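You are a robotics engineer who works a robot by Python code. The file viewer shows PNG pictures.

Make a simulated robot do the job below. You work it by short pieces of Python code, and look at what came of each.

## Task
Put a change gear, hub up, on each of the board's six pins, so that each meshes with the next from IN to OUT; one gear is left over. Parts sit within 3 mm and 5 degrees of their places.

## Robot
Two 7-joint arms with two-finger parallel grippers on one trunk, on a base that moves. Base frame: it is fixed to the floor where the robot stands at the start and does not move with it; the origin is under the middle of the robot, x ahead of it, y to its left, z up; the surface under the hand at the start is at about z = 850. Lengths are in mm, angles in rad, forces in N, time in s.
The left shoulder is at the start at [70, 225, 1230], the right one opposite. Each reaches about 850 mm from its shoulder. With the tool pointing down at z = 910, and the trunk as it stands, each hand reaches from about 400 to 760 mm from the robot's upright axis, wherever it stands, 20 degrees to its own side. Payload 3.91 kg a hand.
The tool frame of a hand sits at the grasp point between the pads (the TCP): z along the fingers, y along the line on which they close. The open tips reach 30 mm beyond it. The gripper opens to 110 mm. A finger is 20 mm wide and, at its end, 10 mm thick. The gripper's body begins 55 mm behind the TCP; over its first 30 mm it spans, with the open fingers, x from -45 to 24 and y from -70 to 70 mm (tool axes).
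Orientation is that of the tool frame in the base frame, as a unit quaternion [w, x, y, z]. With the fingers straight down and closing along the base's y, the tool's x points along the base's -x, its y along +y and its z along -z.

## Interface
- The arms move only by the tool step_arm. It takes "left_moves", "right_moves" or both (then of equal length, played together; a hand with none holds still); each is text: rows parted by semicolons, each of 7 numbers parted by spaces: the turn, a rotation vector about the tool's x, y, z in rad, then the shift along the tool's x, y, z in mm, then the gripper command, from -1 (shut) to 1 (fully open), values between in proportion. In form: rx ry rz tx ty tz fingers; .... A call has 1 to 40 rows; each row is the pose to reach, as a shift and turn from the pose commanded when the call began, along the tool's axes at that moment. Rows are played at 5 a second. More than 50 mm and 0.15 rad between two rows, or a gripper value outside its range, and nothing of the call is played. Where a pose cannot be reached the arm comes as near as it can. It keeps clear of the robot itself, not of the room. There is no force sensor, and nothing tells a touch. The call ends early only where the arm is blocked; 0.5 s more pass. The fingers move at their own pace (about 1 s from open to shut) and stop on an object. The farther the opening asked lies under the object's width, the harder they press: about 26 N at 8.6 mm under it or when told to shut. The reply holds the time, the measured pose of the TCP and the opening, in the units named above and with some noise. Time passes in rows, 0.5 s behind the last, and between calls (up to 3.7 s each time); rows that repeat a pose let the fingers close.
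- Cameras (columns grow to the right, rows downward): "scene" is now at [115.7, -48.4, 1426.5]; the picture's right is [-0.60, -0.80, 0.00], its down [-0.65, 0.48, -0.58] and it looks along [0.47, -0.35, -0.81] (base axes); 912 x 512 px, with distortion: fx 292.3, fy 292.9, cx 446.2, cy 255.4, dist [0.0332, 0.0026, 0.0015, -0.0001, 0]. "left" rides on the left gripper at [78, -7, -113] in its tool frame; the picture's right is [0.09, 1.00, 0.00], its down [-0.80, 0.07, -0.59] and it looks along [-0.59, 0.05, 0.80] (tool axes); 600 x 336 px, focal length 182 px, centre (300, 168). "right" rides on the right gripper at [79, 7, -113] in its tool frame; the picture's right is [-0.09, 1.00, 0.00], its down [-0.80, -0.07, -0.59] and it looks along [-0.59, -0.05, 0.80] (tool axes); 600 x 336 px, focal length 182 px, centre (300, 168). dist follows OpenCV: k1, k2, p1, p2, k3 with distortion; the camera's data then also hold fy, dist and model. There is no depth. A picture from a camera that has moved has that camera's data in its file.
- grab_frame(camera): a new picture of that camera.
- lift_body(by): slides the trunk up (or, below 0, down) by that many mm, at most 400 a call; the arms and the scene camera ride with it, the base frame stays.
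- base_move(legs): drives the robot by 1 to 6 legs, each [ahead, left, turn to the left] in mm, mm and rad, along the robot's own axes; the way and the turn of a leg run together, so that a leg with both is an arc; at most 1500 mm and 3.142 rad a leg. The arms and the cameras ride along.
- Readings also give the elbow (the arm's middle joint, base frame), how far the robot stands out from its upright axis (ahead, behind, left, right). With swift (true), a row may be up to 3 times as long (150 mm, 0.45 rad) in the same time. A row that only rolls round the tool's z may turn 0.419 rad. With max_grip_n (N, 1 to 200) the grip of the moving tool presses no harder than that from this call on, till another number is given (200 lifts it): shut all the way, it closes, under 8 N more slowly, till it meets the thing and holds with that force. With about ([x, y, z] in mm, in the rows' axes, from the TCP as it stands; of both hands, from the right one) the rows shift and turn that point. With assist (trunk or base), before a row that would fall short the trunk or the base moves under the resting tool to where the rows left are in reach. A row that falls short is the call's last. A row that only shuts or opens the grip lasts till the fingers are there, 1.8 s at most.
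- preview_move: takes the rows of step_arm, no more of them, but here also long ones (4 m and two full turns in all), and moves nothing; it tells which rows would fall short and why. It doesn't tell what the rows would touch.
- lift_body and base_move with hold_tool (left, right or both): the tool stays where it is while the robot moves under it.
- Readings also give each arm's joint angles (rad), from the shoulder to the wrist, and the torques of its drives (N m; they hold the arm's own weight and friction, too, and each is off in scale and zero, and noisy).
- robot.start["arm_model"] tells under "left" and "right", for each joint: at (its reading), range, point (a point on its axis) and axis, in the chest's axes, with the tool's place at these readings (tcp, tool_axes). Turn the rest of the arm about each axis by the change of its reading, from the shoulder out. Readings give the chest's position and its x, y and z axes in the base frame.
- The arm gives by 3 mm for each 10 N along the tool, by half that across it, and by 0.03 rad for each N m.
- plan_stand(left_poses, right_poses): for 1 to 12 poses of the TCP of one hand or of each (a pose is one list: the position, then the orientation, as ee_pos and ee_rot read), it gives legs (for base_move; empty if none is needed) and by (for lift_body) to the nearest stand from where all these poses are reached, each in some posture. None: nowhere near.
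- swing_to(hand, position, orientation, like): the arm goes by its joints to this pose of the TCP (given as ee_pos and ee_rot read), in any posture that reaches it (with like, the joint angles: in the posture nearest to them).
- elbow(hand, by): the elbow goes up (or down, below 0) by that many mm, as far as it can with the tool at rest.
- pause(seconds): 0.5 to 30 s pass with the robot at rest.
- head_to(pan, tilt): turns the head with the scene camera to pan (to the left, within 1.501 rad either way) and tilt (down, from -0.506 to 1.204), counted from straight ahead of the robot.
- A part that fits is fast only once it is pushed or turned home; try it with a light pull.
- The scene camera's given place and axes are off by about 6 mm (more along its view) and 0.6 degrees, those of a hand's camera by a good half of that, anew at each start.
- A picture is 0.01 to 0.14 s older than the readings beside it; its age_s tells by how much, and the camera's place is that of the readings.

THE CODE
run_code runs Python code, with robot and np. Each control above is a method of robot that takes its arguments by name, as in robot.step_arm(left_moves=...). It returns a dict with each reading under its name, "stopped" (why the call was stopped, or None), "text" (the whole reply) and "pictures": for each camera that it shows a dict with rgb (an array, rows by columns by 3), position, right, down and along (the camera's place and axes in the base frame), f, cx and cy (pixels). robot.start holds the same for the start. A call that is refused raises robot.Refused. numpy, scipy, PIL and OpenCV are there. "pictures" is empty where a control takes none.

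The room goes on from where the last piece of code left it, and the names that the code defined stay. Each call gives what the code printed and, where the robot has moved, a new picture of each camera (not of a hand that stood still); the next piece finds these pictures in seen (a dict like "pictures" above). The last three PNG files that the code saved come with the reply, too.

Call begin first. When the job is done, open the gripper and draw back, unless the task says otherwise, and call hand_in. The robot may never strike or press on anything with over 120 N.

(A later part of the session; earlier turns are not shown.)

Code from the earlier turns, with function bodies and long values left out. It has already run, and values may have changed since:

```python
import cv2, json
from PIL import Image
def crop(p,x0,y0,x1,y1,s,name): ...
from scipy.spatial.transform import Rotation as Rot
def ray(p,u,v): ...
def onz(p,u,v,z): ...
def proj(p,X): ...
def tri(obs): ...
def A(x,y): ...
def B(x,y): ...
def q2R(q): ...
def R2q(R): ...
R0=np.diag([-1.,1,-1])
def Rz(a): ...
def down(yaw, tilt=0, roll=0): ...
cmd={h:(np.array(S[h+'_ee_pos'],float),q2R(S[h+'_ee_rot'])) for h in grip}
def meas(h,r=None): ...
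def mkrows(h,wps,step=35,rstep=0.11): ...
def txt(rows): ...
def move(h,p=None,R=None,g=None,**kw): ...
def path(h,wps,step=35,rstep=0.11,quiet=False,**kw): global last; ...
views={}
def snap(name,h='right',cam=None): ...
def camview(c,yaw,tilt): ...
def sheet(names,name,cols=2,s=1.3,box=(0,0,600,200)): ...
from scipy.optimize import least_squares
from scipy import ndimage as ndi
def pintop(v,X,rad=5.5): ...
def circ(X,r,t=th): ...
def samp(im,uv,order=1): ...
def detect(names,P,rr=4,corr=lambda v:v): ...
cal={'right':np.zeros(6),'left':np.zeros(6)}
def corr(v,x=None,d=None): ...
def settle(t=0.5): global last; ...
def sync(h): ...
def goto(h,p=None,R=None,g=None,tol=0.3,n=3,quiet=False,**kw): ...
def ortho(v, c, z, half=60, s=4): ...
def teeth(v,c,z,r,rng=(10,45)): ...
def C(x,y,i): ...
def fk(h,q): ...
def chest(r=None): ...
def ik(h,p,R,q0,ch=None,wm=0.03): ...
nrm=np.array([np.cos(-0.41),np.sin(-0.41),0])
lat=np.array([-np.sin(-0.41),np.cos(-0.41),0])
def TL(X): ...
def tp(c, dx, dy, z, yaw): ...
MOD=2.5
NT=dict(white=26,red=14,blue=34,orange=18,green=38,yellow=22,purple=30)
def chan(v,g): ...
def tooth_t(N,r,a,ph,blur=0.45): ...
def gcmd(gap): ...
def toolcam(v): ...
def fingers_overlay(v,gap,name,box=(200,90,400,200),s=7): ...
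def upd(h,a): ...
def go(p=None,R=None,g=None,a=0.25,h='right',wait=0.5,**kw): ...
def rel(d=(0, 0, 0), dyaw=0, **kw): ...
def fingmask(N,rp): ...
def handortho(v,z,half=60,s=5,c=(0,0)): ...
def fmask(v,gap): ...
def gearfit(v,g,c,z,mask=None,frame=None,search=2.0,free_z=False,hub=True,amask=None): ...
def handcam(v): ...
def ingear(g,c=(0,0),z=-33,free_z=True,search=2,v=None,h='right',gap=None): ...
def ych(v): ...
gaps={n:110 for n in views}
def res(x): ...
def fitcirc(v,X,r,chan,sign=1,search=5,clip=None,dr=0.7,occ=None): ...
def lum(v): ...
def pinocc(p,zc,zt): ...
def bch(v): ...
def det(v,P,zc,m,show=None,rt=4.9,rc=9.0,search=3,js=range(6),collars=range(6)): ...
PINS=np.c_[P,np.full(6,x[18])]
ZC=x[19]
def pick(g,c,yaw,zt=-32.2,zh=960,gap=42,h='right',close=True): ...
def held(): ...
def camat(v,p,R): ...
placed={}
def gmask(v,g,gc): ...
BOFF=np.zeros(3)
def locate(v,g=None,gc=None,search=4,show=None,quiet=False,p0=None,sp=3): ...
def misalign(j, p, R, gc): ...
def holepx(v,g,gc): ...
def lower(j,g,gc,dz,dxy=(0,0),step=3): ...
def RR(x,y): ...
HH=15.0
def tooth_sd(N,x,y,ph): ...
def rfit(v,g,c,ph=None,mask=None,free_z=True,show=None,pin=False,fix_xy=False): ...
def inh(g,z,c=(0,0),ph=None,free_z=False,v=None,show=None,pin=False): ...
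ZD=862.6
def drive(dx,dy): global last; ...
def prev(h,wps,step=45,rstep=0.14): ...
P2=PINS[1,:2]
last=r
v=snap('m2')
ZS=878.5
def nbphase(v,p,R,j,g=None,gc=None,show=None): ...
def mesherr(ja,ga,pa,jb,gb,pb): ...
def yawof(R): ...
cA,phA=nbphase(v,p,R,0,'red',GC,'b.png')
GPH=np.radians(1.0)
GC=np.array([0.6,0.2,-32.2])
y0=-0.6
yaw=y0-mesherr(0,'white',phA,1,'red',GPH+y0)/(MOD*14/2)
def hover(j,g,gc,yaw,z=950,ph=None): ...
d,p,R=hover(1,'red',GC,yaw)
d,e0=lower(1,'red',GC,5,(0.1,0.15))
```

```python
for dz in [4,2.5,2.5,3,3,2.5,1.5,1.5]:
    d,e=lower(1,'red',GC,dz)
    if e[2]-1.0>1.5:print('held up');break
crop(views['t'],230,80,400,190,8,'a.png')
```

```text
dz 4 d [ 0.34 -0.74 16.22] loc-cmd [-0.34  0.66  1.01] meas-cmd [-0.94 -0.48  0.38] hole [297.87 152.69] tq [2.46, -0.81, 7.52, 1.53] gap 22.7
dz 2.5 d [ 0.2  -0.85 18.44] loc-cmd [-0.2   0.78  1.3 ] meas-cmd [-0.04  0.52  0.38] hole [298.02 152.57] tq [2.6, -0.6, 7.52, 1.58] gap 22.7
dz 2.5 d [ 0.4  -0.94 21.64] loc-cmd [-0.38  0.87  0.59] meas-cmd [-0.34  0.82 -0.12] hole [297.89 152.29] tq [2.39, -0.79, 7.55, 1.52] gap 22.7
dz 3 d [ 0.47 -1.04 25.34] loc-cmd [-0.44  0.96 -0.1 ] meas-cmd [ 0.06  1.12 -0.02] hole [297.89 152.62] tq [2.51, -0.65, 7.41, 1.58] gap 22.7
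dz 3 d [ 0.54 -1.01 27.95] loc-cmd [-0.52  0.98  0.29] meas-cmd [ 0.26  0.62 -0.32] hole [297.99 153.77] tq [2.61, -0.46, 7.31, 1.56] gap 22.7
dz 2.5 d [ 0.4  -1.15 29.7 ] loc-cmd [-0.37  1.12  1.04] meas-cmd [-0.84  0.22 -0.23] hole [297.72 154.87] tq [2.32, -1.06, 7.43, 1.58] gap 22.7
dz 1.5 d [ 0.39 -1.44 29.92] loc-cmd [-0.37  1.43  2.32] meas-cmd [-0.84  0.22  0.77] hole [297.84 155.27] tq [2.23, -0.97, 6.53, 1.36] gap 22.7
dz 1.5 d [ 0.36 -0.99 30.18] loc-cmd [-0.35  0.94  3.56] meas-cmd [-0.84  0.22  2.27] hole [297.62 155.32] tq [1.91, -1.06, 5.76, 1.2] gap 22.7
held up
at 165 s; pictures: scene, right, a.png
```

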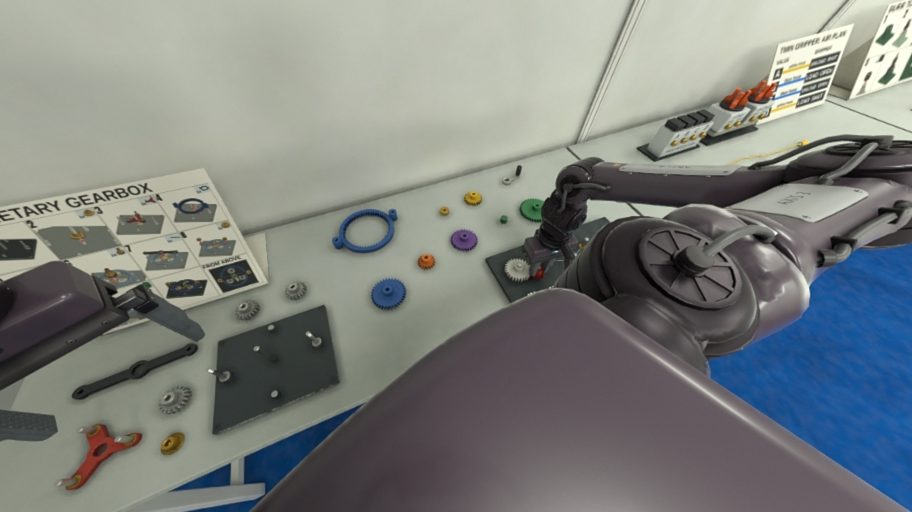

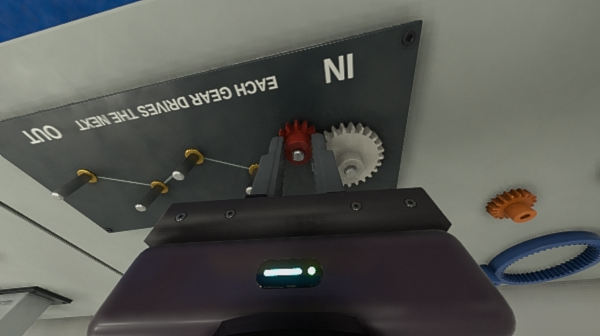

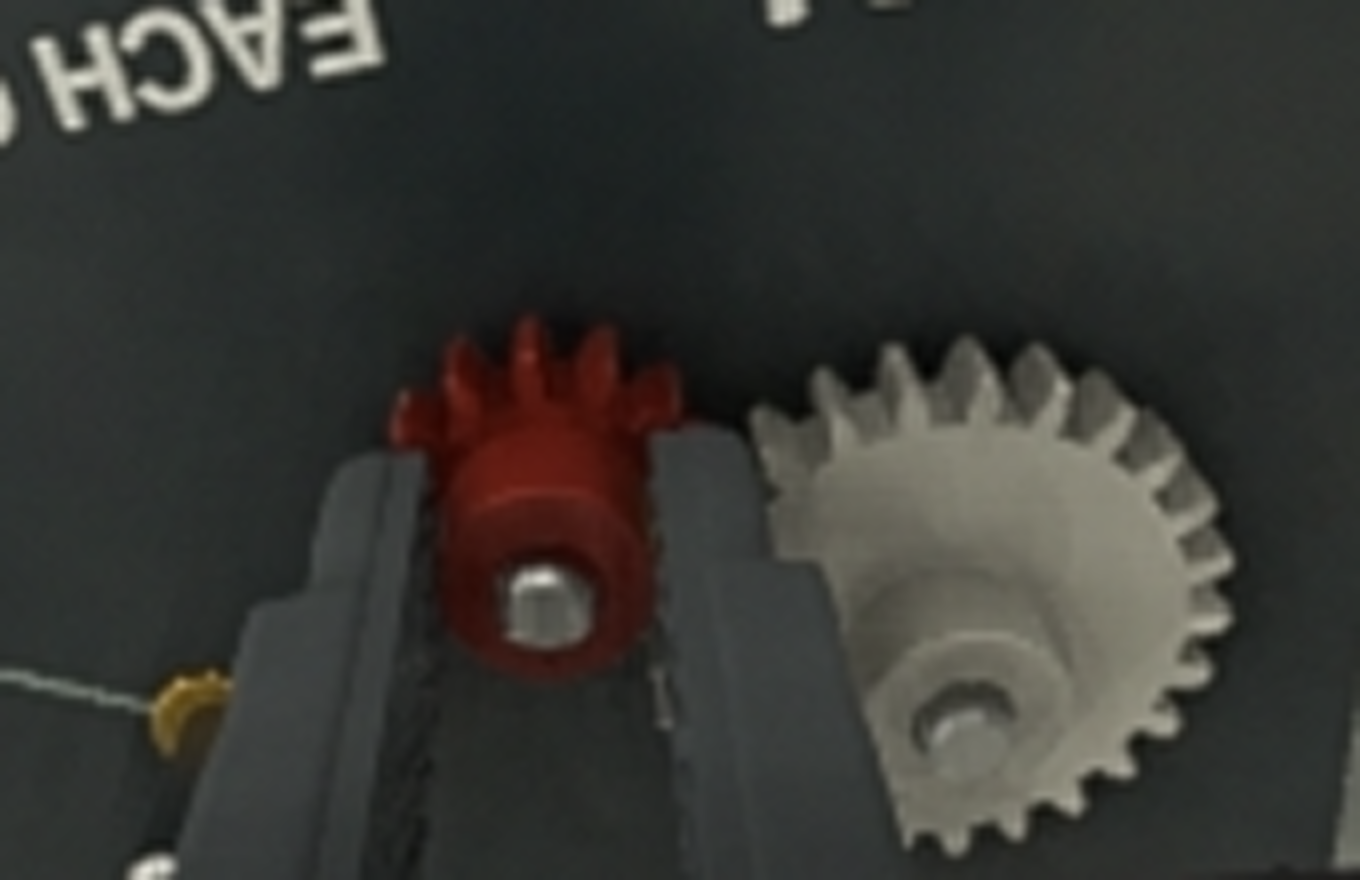

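```python
def release(j,g,back=2.5,gap=34):
    go(cmd['right'][0]+[0,0,back],a=0,quiet=True)
    go(g=gcmd(gap),a=0);settle(0.5)
    go(cmd['right'][0]+[0,0,12],a=0,step=6,quiet=True)
    go(cmd['right'][0]+[0,0,25],a=0,step=15);placed[j]=g
release(1,'red')
p,R=camview([PINS[1,0]+5,PINS[1,1]-5,1075],-0.41,0.25);go(p,R,gcmd(70))
v=snap('p2');p,R=locate(v,show='b.png')
cA,phA=nbphase(v,p,R,0);cB,phB=nbphase(v,p,R,1);print(mesherr(0,'white',phA,1,'red',phB))
Image.fromarray(ortho(camat(v,p,R),(PINS[0]+PINS[1])/2,ZS,70,7)).save('a.png')
```

```text
right at [ 259.2 -418.5  909.9] err [-1.04  0.62 -0.12] rot err [-6.2  -2.   -1.19] gap 33.8
right at [ 259.7 -419.3  946.9] err [-0.54 -0.18 -0.12] rot err [-7.64  0.44 -1.69] gap 33.8
right at [ 307.5 -451.6  947. ] err [-0.04 -1.47  1.03] rot err [-1.85 -3.94 -1.76] gap 69.6
located [ 307.49 -450.96  946.38] d [-0.06 -0.41  0.2   0.18 -2.03 -0.4 ] n 8 res [ 0.  -0.3  0.2  0.  -0.2  0.2  0.2  0.3 -0.  -0.1  0.2  0.2  0.  -0.2 -0.1  0.2]
white on pin 1 offset [0.23 0.13] phase 6.94 rms 6.5
red on pin 2 offset [ 0.07 -0.08] phase 22.86 rms 10.7
-0.06337623143265159
at 172 s; pictures: scene, right, b.png, a.png
```

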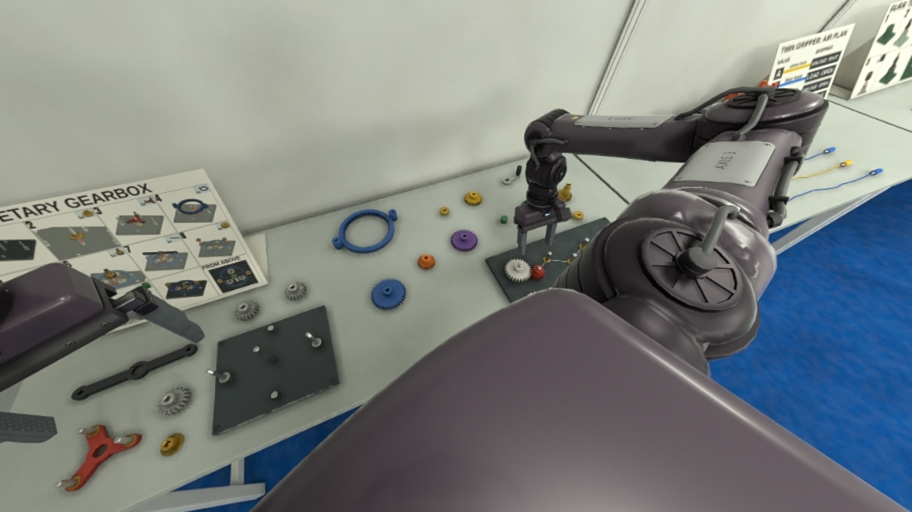

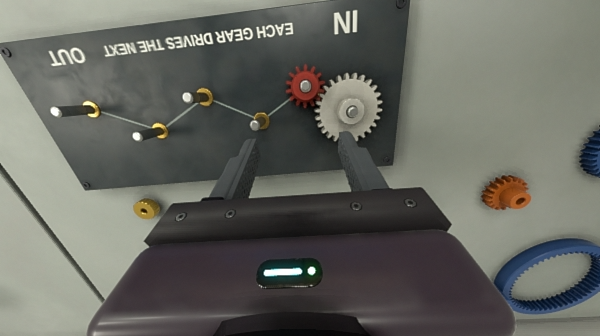

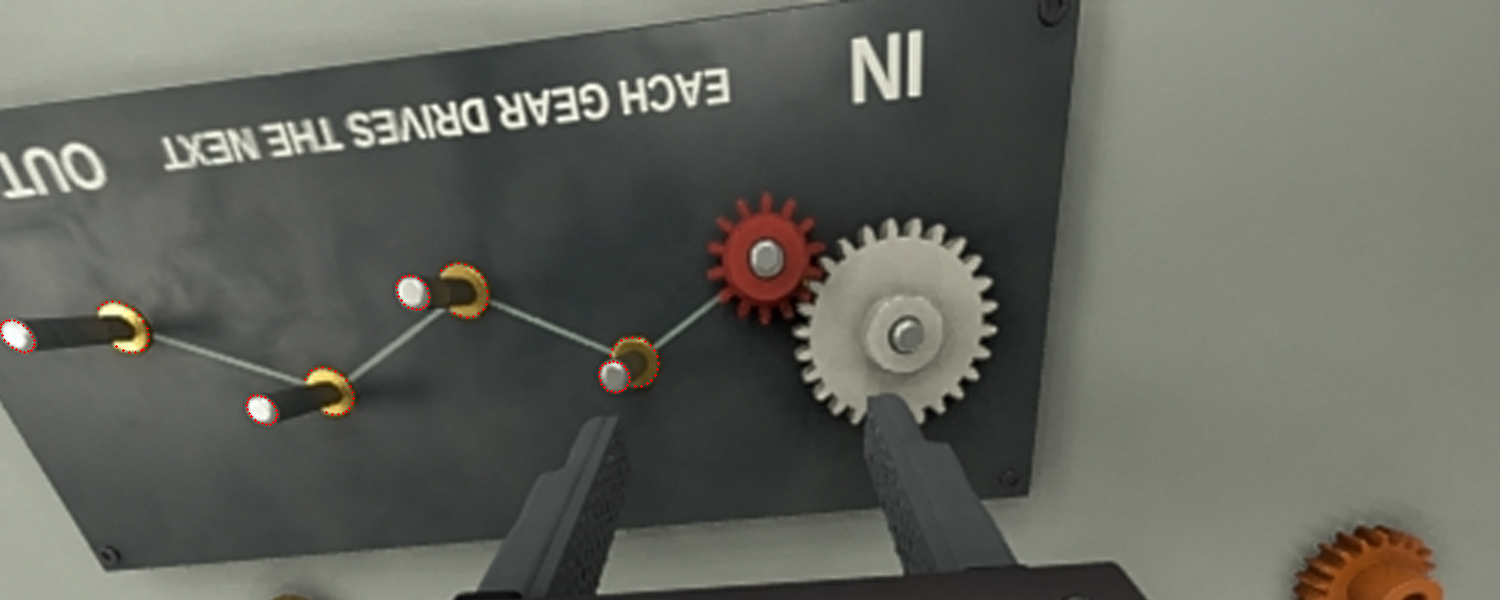

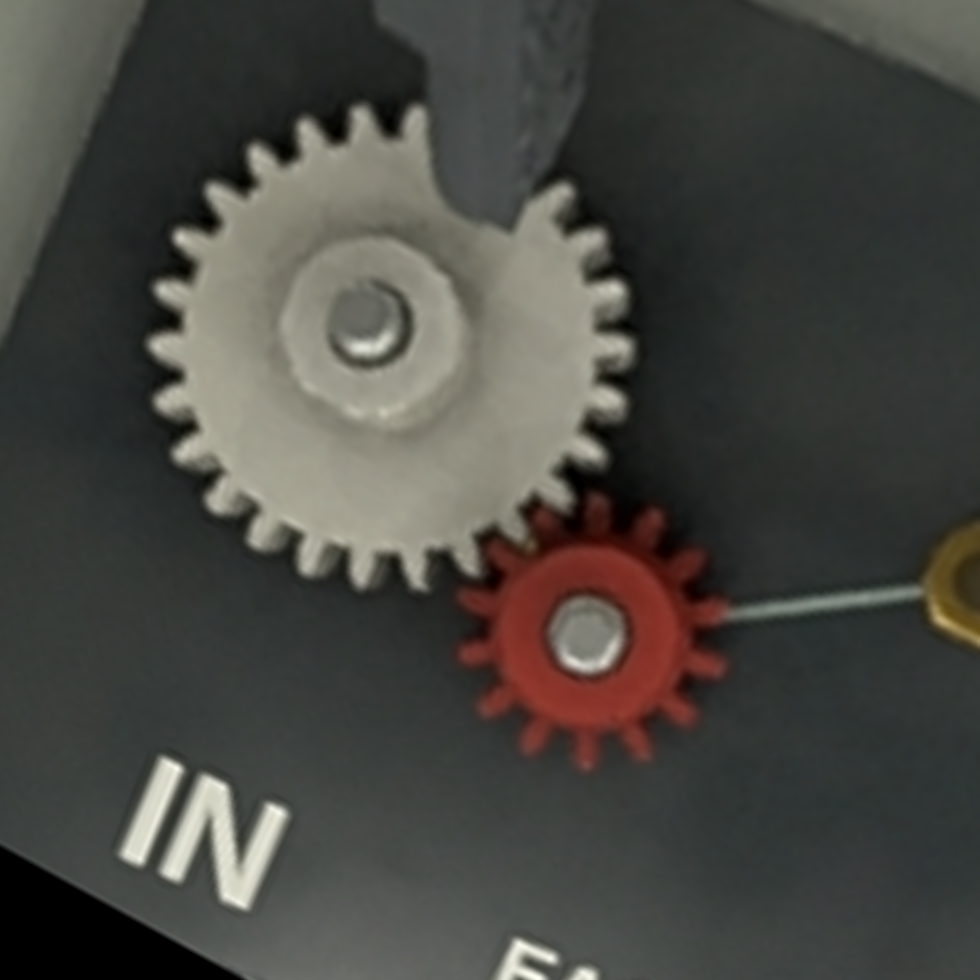

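```python
def pinpose(n,gap):
    v=views[n];w=corr(v)
    Rc=np.c_[w['right'],w['down'],w['along']];t=toolcam(v);R=Rc@np.c_[t['right'],t['down'],t['along']].T
    R=Rot.from_matrix(R).as_matrix();p=w['position']-R@t['position']
    vv=dict(v);vv['cmd']=(p,R);return vv
sv=dict(placed);placed.clear();gsv=last['right_finger_gap'];last['right_finger_gap']=110
REFV={}
for n in ['b0','b8','b6','b7','b4','b5']:
    vv=pinpose(n,110);p,R=locate(vv,sp=1);REFV[n]=camat(vv,p,R)
placed.update(sv);last['right_finger_gap']=gsv
v=views['p2'];REFV['p2']=camat(v,*locate(v))
def patch(w,c,z,hl=22,hn=16,s=3):
    a,b=np.meshgrid(np.arange(-hl*s,hl*s+1)/s,np.arange(-hn*s,hn*s+1)/s)
    X=np.r_[c[:2],z]-a[...,None]*lat-b[...,None]*nrm
    uv=proj(w,X.reshape(-1,3)).reshape(a.shape+(2,)).astype(np.float32)
    return cv2.remap(w['rgb'].astype(np.float32).mean(2),uv[...,0],uv[...,1],cv2.INTER_CUBIC),uv
c0=onz(REFV['b8'],330,35,864);print(TL(c0))
im,_=patch(REFV['b8'],c0,864,210,35);Image.fromarray(np.clip(im,0,255).astype(np.uint8)).save('a.png')
```

```text
located [ 264.54 -561.1   977.01] d [ 0.28  1.1  -0.53  0.46 -0.09 -0.53] n 12 res [-0.1  0.1  0.3 -0.  -0.1  0.   0.5 -0.1  0.  -0.   0.4 -0.  -0.4  0.1  0.4  0.1  0.3 -0.4  0.1 -0.1 -0.2  0.  -0.   0.4]
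located [ 276.27 -562.43  951.59] d [ 0.77  0.38 -0.53 -1.91  0.65  2.13] n 12 res [-0.2  0.1  0.2 -0.  -0.  -0.1  0.2  0.1 -0.2 -0.4  0.2 -0.2  0.2  0.1 -0.   0.4 -0.   0.2  0.2  0.1 -0.1 -0.   0.1 -0.1]
located [ 272.63 -536.02  963.61] d [-0.94 -1.78  0.15  0.32 -0.82 -3.49] n 6 res [-0.  -0.   0.   0.3 -0.   0.  -0.  -0.1 -0.  -0.1  0.   0.3]
located [ 266.25 -517.59  963.43] d [ 0.92 -0.77 -0.23 -0.61 -1.72 -3.09] n 8 res [ 0.  -0.  -0.1  0.2  0.1 -0.1  0.1  0.2 -0.   0.1 -0.5 -0.3  0.1 -0.1 -0.2  0. ]
located [ 241.91 -547.69  964.94] d [-0.13 -1.25 -0.89  0.15 -1.8   4.15] n 6 res [-0.2  0.1  0.6  0.  -0.2 -0.1  0.3 -0.1  0.1  0.2  0.2 -0.3]
located [ 251.21 -626.99  964.5 ] d [-0.35 -0.36 -1.06  0.9  -1.59  5.88] n 4 res [-0.5  0.   0.3 -0.1  0.   0.1  0.3 -0.3]
located [ 307.49 -450.96  946.38] d [-0.06 -0.41  0.2   0.18 -2.03 -0.4 ] n 8 res [ 0.  -0.3  0.2  0.  -0.2  0.2  0.2  0.3 -0.  -0.1  0.2  0.2  0.  -0.2 -0.1  0.2]
[ 359.27 -365.11  864.  ]
at 172 s; pictures: a.png
```

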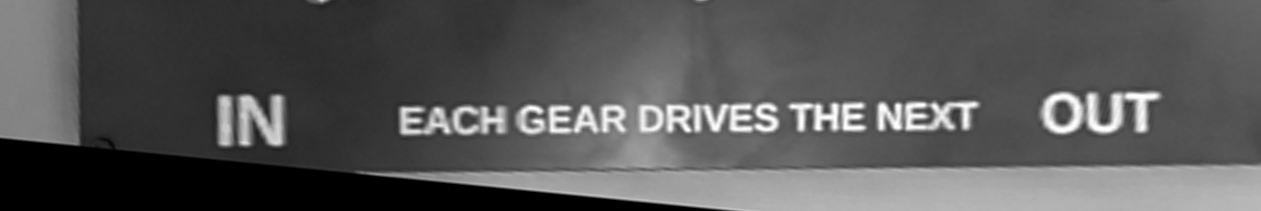

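```python
WORDS=np.array([np.r_[c0[:2],864]-(x_-630)/3*lat-(y_-105)/3*nrm for x_,y_ in [(252,120),(452,120),(571,119),(708,118),(828,117),(928,116),(1100,113)]])
WHL=[15,19,19,24,14,18,22];WHN=[10,7,7,7,7,7,9]
def hp(a):return ndi.gaussian_filter(a,1.5)-ndi.gaussian_filter(a,8)
TPL=[hp(patch(REFV['b8'],WORDS[i],864,WHL[i]+6,WHN[i]+6)[0])[18:-18,18:-18] for i in range(7)]
def detw(w,m,sr=5):
    out=[]
    for i in range(7):
        im,uv=patch(w,WORDS[i],WORDS[i,2],WHL[i]+sr,WHN[i]+sr);u2=uv[3*sr:-3*sr,3*sr:-3*sr]
        if u2[...,0].min()<2 or u2[...,0].max()>597 or u2[...,1].min()<1 or u2[...,1].max()>186:continue
        if samp(m.astype(float),u2[::6,::6].astype(float)).max()>0:continue
        cc=cv2.matchTemplate(hp(im),TPL[i],cv2.TM_CCOEFF_NORMED);b,a=np.unravel_index(cc.argmax(),cc.shape)
        if cc[b,a]<0.7 or not(0<a<cc.shape[1]-1 and 0<b<cc.shape[0]-1):continue
        pk=lambda l,c,r:0.5*(l-r)/(l-2*c+r)
        da=(a+pk(*cc[b,a-1:a+2]))/3-sr;db=(b+pk(*cc[b-1:b+2,a]))/3-sr
        out.append((i,'w',proj(w,WORDS[i]-da*lat-db*nrm)[0],cc[b,a]))
    return out
gaps.update(h2=23,h3=23,h4=23,m2=23,p2=70,p1=38)
names=['b%d'%i for i in range(9)]+['g1','h0','h1','h3','h4','m2','p2']
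BV={};OB={}
for n in names:
    sv=dict(placed);gsv=last['right_finger_gap'];last['right_finger_gap']=gaps[n];placed.clear()
    if n in('m2','p2'):placed[0]='white'
    if n=='p2':placed[1]='red'
    g,gc=dict(h3=('white',np.array([.45,.1,-31.9])),h4=('white',np.array([.45,.1,-31.9])),m2=('red',np.array([.6,.2,-32.2]))).get(n,(None,None))
    vv=pinpose(n,0);p,R=locate(vv,g,gc,sp=1.5,quiet=True);w=camat(vv,p,R);m=gmask(vv,g,gc);js=[j for j in range(6) if j not in placed]
    OB[n]=det(w,PINS,ZC,m,rc=9.05,search=1.5,js=js)+detw(w,m)
    placed.clear();placed.update(sv);last['right_finger_gap']=gsv
    print(n,len(OB[n]),[round(float(o[3]),2) for o in OB[n] if o[1]=='w'])
SG=dict(t=.17,c=.25,w=.1)
def res3(x):
    P=x[6:18].reshape(6,2);Wd=x[21:35].reshape(7,2);D=x[35:].reshape(-1,6);out=[]
    for i,n in enumerate(names):
        w=corr(views[n],x[:6],D[i])
        X=np.array([[*Wd[j],x[20]] if k=='w' else [*P[j],x[18] if k=='t' else x[19]] for j,k,c,s in OB[n]])
        out+=list(((proj(w,X)-np.array([o[2] for o in OB[n]]))/np.array([SG[o[1]] for o in OB[n]])[:,None]).ravel())
    return np.r_[out,x[:3]/2.5,x[3:6]/5,(D/np.array([.8,.8,.8,2.5,2.5,2.5])).ravel(),(np.linalg.norm(np.diff(P,axis=0),axis=1)-[50,60,65,70,75])/0.1]
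x0=np.r_[cal['right'],PINS[:,:2].ravel(),PINS[0,2],ZC,864,WORDS[:,:2].ravel(),np.zeros(6*len(names))]
sol=least_squares(res3,x0,loss='soft_l1');x=sol.x
sd=np.sqrt(np.diag(np.linalg.inv(sol.jac.T@sol.jac)))
print('cal',x[:6],'old',cal['right'],sd[:6]);print(x[6:18].reshape(6,2)-PINS[:,:2],x[18:21],x[21:35].reshape(7,2)-WORDS[:,:2])
nr=2*sum(len(OB[n]) for n in names);print('rms',np.sqrt(np.mean(res3(x)[:nr]**2)),x[35:].reshape(-1,6).std(0))
```

```text
b0 19 [1.0, 0.99, 0.98, 0.97, 0.98, 0.97, 0.99]
b1 11 []
b2 12 []
b3 9 []
b4 9 [0.98, 0.98, 0.98]
b5 6 [0.97, 0.99]
b6 9 [0.98, 0.98, 0.98]
b7 10 [0.96, 0.98]
b8 19 [1.0, 1.0, 1.0, 1.0, 1.0, 1.0, 1.0]
g1 10 [0.99, 0.99, 0.97]
h0 6 []
h1 10 [0.98]
h3 9 [0.98]
h4 9 [0.97]
m2 14 [0.96, 0.96, 0.98, 0.97]
p2 15 [0.97, 0.96, 0.97, 0.96, 0.98, 0.98, 0.99]
cal [ 1.21  1.07 -1.25 -5.17 -2.61  0.14] old [ 1.56  0.73 -0.74 -4.83 -3.04 -1.05] [0.6  0.56 1.64 1.03 1.24 2.17]
[[0.38 0.16]
 [0.35 0.17]
 [0.31 0.18]
 [0.32 0.27]
 [0.26 0.24]
 [0.18 0.31]] [897.35 866.23 864.48] [[0.47 0.56]
 [0.29 0.36]
 [0.25 0.31]
 [0.24 0.26]
 [0.23 0.29]
 [0.26 0.33]
 [0.25 0.42]]
rms 0.8885146505474724 [0.58 0.6  0.9  1.11 1.76 0.97]
at 172 s; pictures: none, as the robot has not moved
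```

```python
cal['right']=x[:6].copy();PINS=np.c_[x[6:18].reshape(6,2),np.full(6,x[18])];ZC=x[19];WORDS=np.c_[x[21:35].reshape(7,2),np.full(7,x[20])];ZS=878.8
def locate(v,g=None,gc=None,search=4,show=None,quiet=False,p0=None,sp=3):
    pc,Rc=v['cmd'];pc=pc+BOFF if p0 is None else p0
    m=gmask(v,g,gc);p,R=pc,Rc;js=[j for j in range(6) if j not in placed]
    for it in range(2):
        w=camat(v,p,R);sh=cv2.resize(v['rgb'],None,fx=3,fy=3,interpolation=cv2.INTER_CUBIC)
        m2=m.copy()
        for j,gg in placed.items():
            P=np.vstack([circ(np.r_[PINS[j,:2],z],MOD*NT[gg]/2+3) for z in(ZS,ZS-12)]+[circ(PINS[j],13)])
            cv2.fillConvexPoly(m2,cv2.convexHull(np.round(proj(w,P)).astype(np.int32)),1)
        ob=det(w,PINS,ZC,m2,sh,rc=9.05,search=search if it==0 else 1.5,js=js)+detw(w,m2,max(5,int(search)))
        X=np.array([WORDS[j] if k=='w' else [*PINS[j,:2],PINS[j,2] if k=='t' else ZC] for j,k,c,s in ob]);U=np.array([o[2] for o in ob]);sg=np.array([SG[o[1]] for o in ob])
        def f(y):
            w=camat(v,pc+y[:3],Rot.from_rotvec(y[3:]/1000).as_matrix()@Rc)
            return np.r_[((proj(w,X)-U)/sg[:,None]).ravel(),y[:3]/sp,y[3:]/[2.5,2.5,4]]
        s=least_squares(f,np.zeros(6),loss='soft_l1');y=s.x
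        p,R=pc+y[:3],Rot.from_rotvec(y[3:]/1000).as_matrix()@Rc
    if not quiet:print('located',p,'d',y,'n',''.join(o[1] for o in ob),'rms px %.2f'%np.sqrt(np.mean((f(y)[:2*len(ob)].reshape(-1,2)*sg[:,None])**2)))
    for o in ob:cv2.drawMarker(sh,tuple(np.round((o[2]+.5)*3-.5).astype(int)),(0,255,255),cv2.MARKER_CROSS,8,1)
    if show:Image.fromarray(sh[:600,150:1650]).save(show)
    return p,R
def pick2(g,c,yaw,zt=-32.2,zh=960,gap=42):
    R=down(yaw);assert prev('right',[([c[0],c[1],zh],R,0),([c[0],c[1],893],R,0)],30)
    assert go([c[0],c[1],zh],R,gcmd(gap),step=25)
    assert go([c[0],c[1],920],R,step=20)
    z=ZD-cmd['right'][0][2]
    v=snap('t');w=handcam(v);hc,hs,_=fitcirc(w,[0,0,z+HH],5.4,lum(w),-1,search=12);c1=onz(w,*hc,z+HH)
    c1,ph=inh(g,z,c1[:2],v=v);inh(g,z,c1[:2],ph,True,v)
    rel([c1[0],c1[1],c1[2]+40],step=10)
    c1,ph=inh(g,-40,ph=ph);c2,_=inh(g,-40,c1[:2],ph,True,views['t'])
    assert abs(c1[0])<3 and abs(c1[1])<3
    rel([c1[0],c1[1],-40-zt],step=8)
    c1,ph=inh(g,zt,ph=ph);inh(g,zt,c1[:2],ph,True,views['t'],show='a.png')
    print(gearfit(handcam(views['t']),g,c1,zt,mask=fmask(views['t'],gap),free_z=True,search=1))
    crop(views['t'],210,70,390,190,7,'b.png')
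go([340,-400,965],down(0),step=25)
pick2('blue',[499,-110],0.2)
```

```text
right at [ 339.  -400.5  965.2] err [-1.  -0.5  0.2] rot err [-2.  4. -4.] gap 69.6
every row is in reach
right at [ 497.2 -110.9  961.2] err [-1.8 -0.9  1.2] rot err [0.   0.   0.33] gap 41.6
right at [ 499.3 -109.9  920.6] err [0.3 0.1 0.6] rot err [0.   0.   0.33] gap 41.6
blue hand frame [  2.49   2.55 -57.62] phase 10.48 rms 3.3 hole [1.69 2.51] px [300.3  138.97]
blue hand frame [  3.06   2.48 -59.37] phase 10.43 rms 3.1 hole [1.7  2.53] px [300.32 138.98]
right at [ 501.9 -106.3  902.8] err [0.87 0.7  0.2 ] rot err [-2.19  1.79  0.25] gap 41.6
blue hand frame [  0.17   0.26 -40.  ] phase 10.42 rms 3.0 hole [-0.66  0.17] px [297.52 146.21]
blue hand frame [  0.79   0.16 -41.76] phase 10.37 rms 2.9 hole [-0.66  0.19] px [297.54 146.21]
right at [ 500.9 -107.6  893.7] err [-0.25 -0.89 -1.1 ] rot err [-2.19  1.79  0.25] gap 41.6
blue hand frame [  0.47   0.6  -32.2 ] phase 10.38 rms 3.1 hole [0.05 0.57] px [298.01 151.55]
blue hand frame [  0.73   0.55 -32.87] phase 10.35 rms 3.1 hole [0.05 0.58] px [298.03 151.55]
(array([ -1.91,   0.78, -30.61]), np.float64(0.1802083597844608), np.float64(0.7009355492042436))
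at 182 s; pictures: scene, right, a.png, b.png
```

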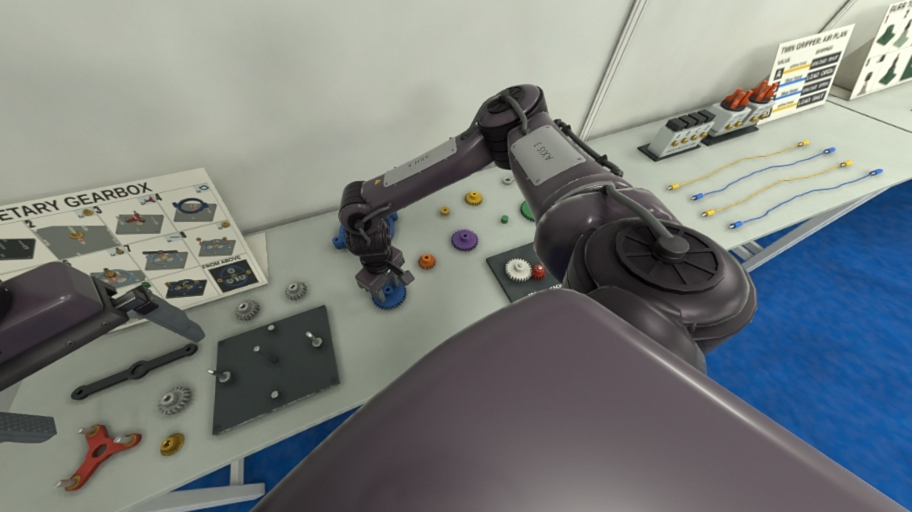

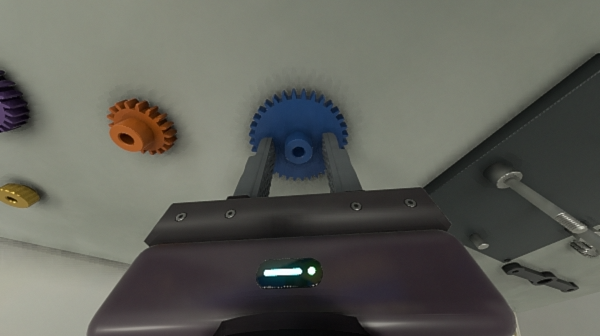

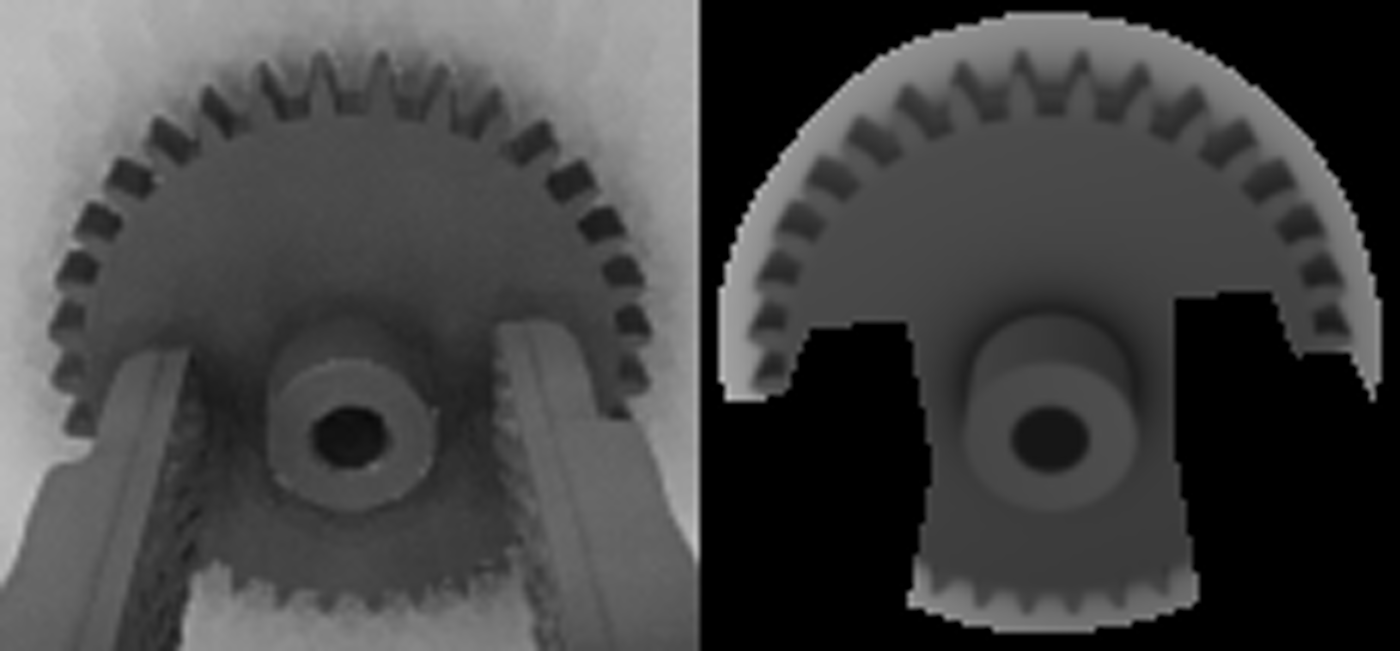

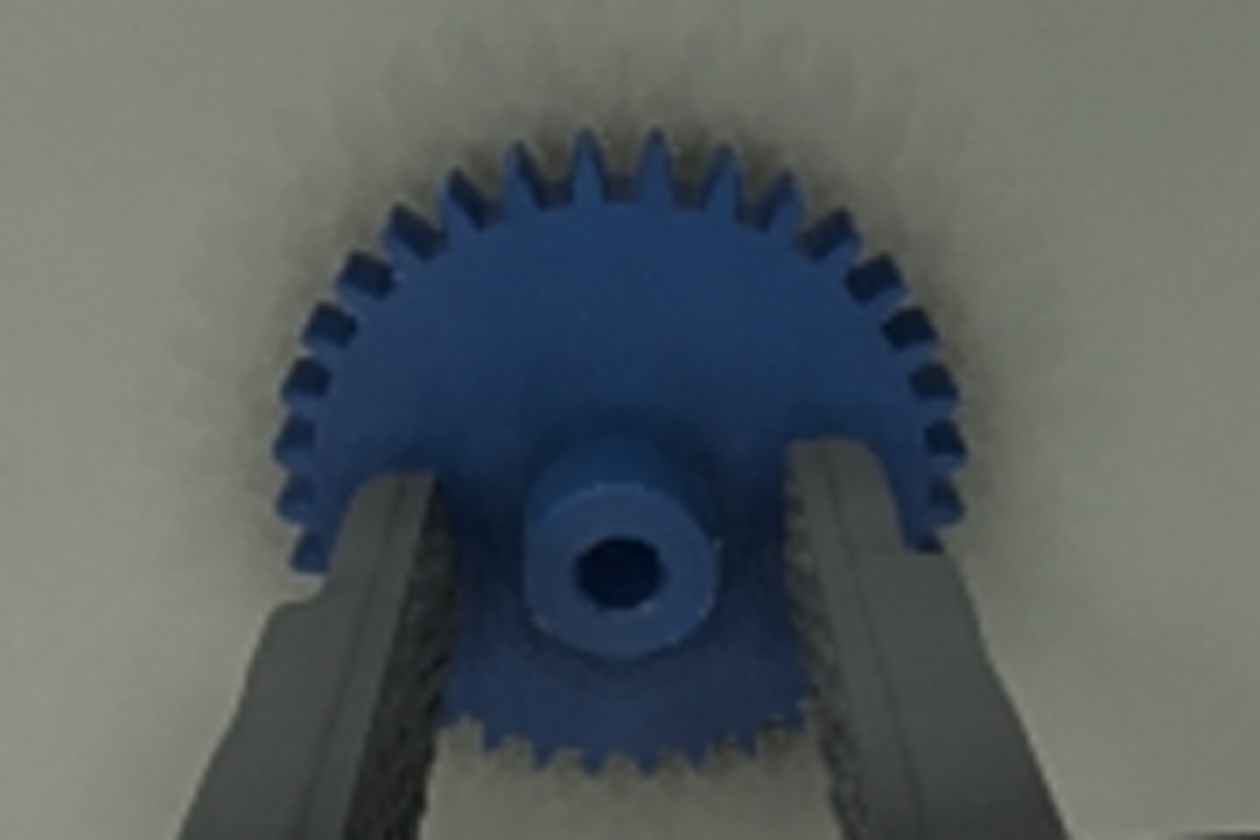

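```python
def grasp(g,z):
    go(g=-1,a=0);settle(0.5);assert held()
    c,ph=inh(g,z);inh(g,z,c[:2],ph,True,views['t']);views[g+'_g']=views['t']
    rel([0,0,8],step=8);c2,ph2=inh(g,z,ph=ph);inh(g,z,c[:2],ph,True,views['t']);assert held()
    go(np.r_[cmd['right'][0][:2],956],step=12);assert held()
    c3,ph3=inh(g,z,ph=ph)
    return c2,ph2
GC,GPH=grasp('blue',-32.3)
go([400,-320,956],down(0),step=10);assert held()
go([PINS[2,0]+55,PINS[2,1]-10,956],down(-0.2),step=10,rstep=0.07);assert held()
v=snap('m3');p,R=locate(v,'blue',GC,show='a.png')
cA,phA=nbphase(v,p,R,1,'blue',GC,'b.png');print(holepx(v,'blue',GC))
```

```text
right at [ 499.6 -106.3  894.1] err [-1.55  0.41 -0.7 ] rot err [-0.2   1.99  0.25] gap 23.0
blue hand frame [  0.21   0.39 -32.3 ] phase 10.43 rms 3.0 hole [-0.12  0.35] px [297.74 151.34]
blue hand frame [  0.41   0.36 -32.98] phase 10.43 rms 3.0 hole [-0.14  0.36] px [297.75 151.31]
right at [ 501.2 -106.9  901.8] err [ 0.05 -0.19 -1.  ] rot err [ 3.58  4.38 -3.73] gap 23.0
blue hand frame [  0.12   0.39 -32.3 ] phase 10.42 rms 2.8 hole [-0.12  0.35] px [297.74 151.34]
blue hand frame [  0.35   0.35 -33.03] phase 10.42 rms 2.8 hole [-0.12  0.36] px [297.75 151.34]
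right at [ 500.4 -107.1  954.4] err [-0.75 -0.39 -1.6 ] rot err [ 1.59  4.18 -3.73] gap 23.0
blue hand frame [  0.29   0.38 -32.3 ] phase 10.38 rms 3.3 hole [-0.31  0.33] px [297.69 151.14]
right at [ 399.1 -321.   956.5] err [-0.9 -1.   0.5] rot err [-2. -2. -2.] gap 23.0
right at [ 323.1 -486.5  953.9] err [-0.27  2.27 -2.1 ] rot err [-4.38 -3.58 -0.33] gap 23.0
located [ 324.17 -488.26  955.32] d [ 0.67  0.15 -0.63 -0.13 -1.56 -0.79] n tctc rms px 0.12
red on pin 2 offset [ 0.14 -0.03] phase 22.71 rms 8.6
[297.61 151.14]
at 198 s; pictures: scene, right, a.png, b.png
```

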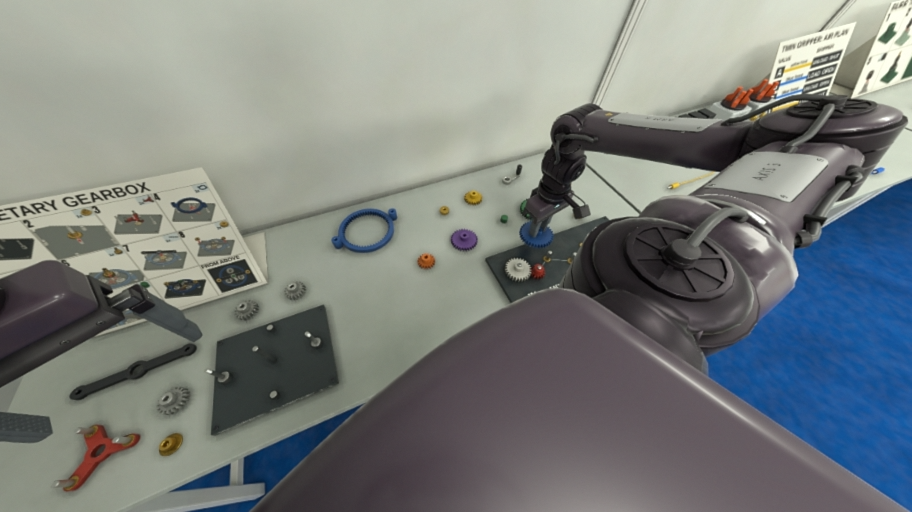

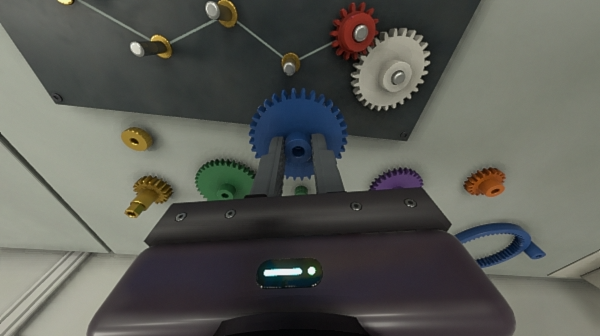

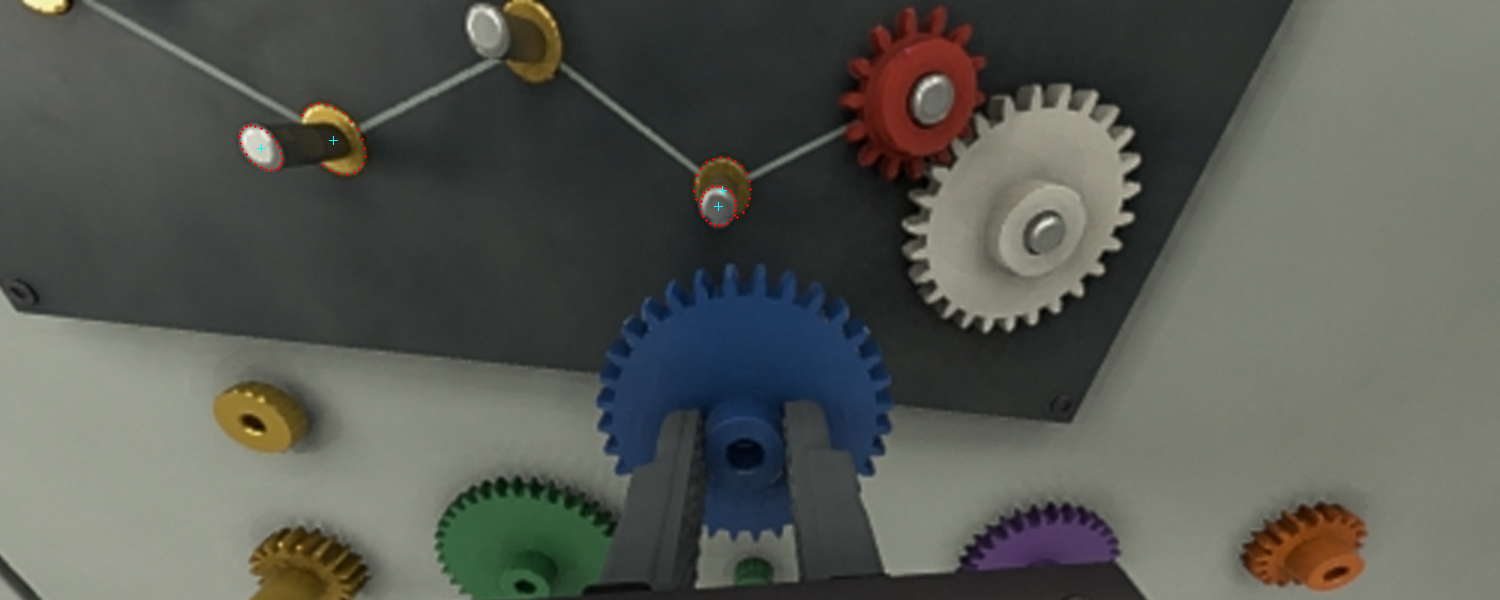

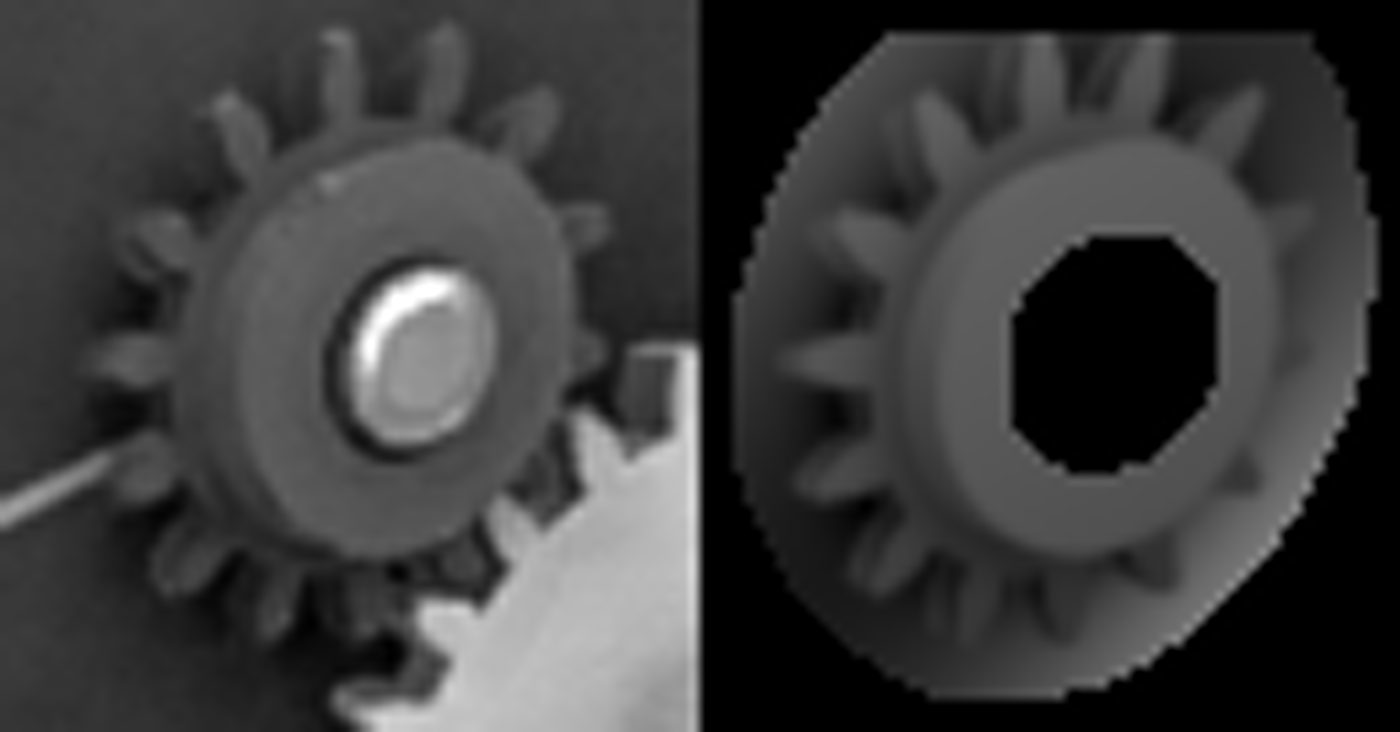

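```python
GC=np.array([0.25,0.38,-32.6]);GPH=np.radians(10.4);phA=np.radians(22.8)
def meshyaw(ja,pa,jb,g,gph,y0):return y0-mesherr(ja,placed[ja],pa,jb,g,gph+y0)/(MOD*NT[g]/2)
yaw=meshyaw(1,phA,2,'blue',GPH,-0.41);print(yaw)
d,p,R=hover(2,'blue',GC,yaw,z=951)
def insert(j,g,gc,d):
    d,e0=lower(j,g,gc,-d[2]-4.5,d[:2])
    if np.linalg.norm(d[:2])>0.45:d,e0=lower(j,g,gc,1,d[:2]*0.8)
    assert np.linalg.norm(d[:2])<0.8
    for dz in [3,2.5,2.5,4,5,4,2.5,2.5,3,3,2,1.5,1.5,1.5,1.5]:
        d,e=lower(j,g,gc,dz)
        if e[2]-e0[2]>1.6:print('held up at',d[2]);break
    crop(views['t'],200,70,400,190,7,'b.png');return d
assert np.linalg.norm(d[:2])<2
d=insert(2,'blue',GC,d)
```

```text
-0.4517847754607983
right at [ 266.9 -478.9  950. ] err [-1.07  0.11 -1.  ] rot err [-3.9   0.9   0.14] gap 23.0
located [ 267.78 -479.05  951.03] d [ 0.   -0.07  0.26 -1.07 -0.96  0.87] n tctctcwwwwww rms px 0.10
d [ 0.16  0.13 -9.08] yaw -0.4503906659983286 hole [297.27 150.91]
dz 4.575572466129074 d [-0.32  0.36 -4.93] loc-cmd [ 0.38 -0.41  0.69] meas-cmd [ 0.96 -1.95  0.2 ] hole [297.55 150.89] tq [2.79, 1.01, 7.91, 0.87] gap 23.0
dz 1 d [ 0.2  -0.06 -3.72] loc-cmd [ 0.09 -0.29  0.47] meas-cmd [-0.58  0.06  0.6 ] hole [297.57 150.94] tq [2.68, 0.4, 7.87, 0.82] gap 23.0
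dz 3 d [-0.05  0.19 -1.19] loc-cmd [ 0.37 -0.53  0.95] meas-cmd [-0.38 -0.94  2.1 ] hole [297.7  150.89] tq [2.61, 0.69, 7.82, 0.75] gap 23.0
dz 2.5 d [-0.11  0.21  1.91] loc-cmd [ 0.44 -0.59  0.35] meas-cmd [ 0.12 -0.04 -0.3 ] hole [297.92 150.94] tq [2.59, 0.67, 7.74, 0.71] gap 23.0
dz 2.5 d [-0.02  0.02  4.33] loc-cmd [ 0.29 -0.34  0.42] meas-cmd [-0.78  0.86  0.6 ] hole [297.7  151.01] tq [2.46, 1.21, 7.52, 1.17] gap 23.0
dz 4 d [-0.08 -0.08  8.61] loc-cmd [ 0.34 -0.22  0.15] meas-cmd [-0.18 -0.04 -0.1 ] hole [297.7  151.01] tq [1.86, 1.05, 6.86, 1.27] gap 23.0
dz 5 d [-0.09 -0.05 14.48] loc-cmd [ 0.31 -0.22 -0.73] meas-cmd [ 0.42 -0.64 -1.2 ] hole [297.8  151.04] tq [2.19, 1.36, 6.76, 1.39] gap 23.0
dz 4 d [-0.11 -0.02 17.75] loc-cmd [ 0.37 -0.29  0.01] meas-cmd [ 0.72 -0.24  0.4 ] hole [297.77 150.91] tq [2.02, 1.01, 6.66, 1.26] gap 23.0
dz 2.5 d [-0.12 -0.05 20.11] loc-cmd [ 0.38 -0.23  0.15] meas-cmd [ 0.32 -0.04  0.  ] hole [297.65 150.91] tq [1.99, 1.01, 6.53, 1.35] gap 23.0
dz 2.5 d [-0.22 -0.05 22.94] loc-cmd [ 0.5  -0.18 -0.19] meas-cmd [ 0.32  0.16 -0.4 ] hole [297.5  150.49] tq [2.41, 0.37, 6.58, 1.93] gap 23.1
dz 3 d [-0.22 -0.03 25.59] loc-cmd [ 0.52 -0.19  0.17] meas-cmd [ 0.12 -0.84 -0.1 ] hole [297.82 150.94] tq [2.44, 0.44, 6.51, 2.03] gap 23.1
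dz 3 d [-0.26 -0.03 28.9 ] loc-cmd [ 0.54 -0.19 -0.14] meas-cmd [ 2.02  0.16 -1.  ] hole [297.85 152.01] tq [2.54, 0.47, 6.48, 1.99] gap 23.1
dz 2 d [-0.2  -0.02 30.45] loc-cmd [ 0.48 -0.26  0.31] meas-cmd [ 0.32 -0.14  0.9 ] hole [297.62 153.06] tq [2.15, 1.27, 6.29, 1.34] gap 22.9
dz 1.5 d [-0.27 -0.03 31.44] loc-cmd [ 0.54 -0.21  0.82] meas-cmd [ 1.32  0.16 -0.4 ] hole [297.7  153.86] tq [2.28, 0.52, 6.09, 1.84] gap 23.1
dz 1.5 d [-0.26 -0.06 31.52] loc-cmd [ 0.62 -0.2   2.24] meas-cmd [1.42 0.16 1.1 ] hole [297.7  153.66] tq [2.58, -0.19, 6.16, 1.4] gap 22.7
held up at 31.520373731945142
at 216 s; pictures: scene, right, a.png, b.png
```

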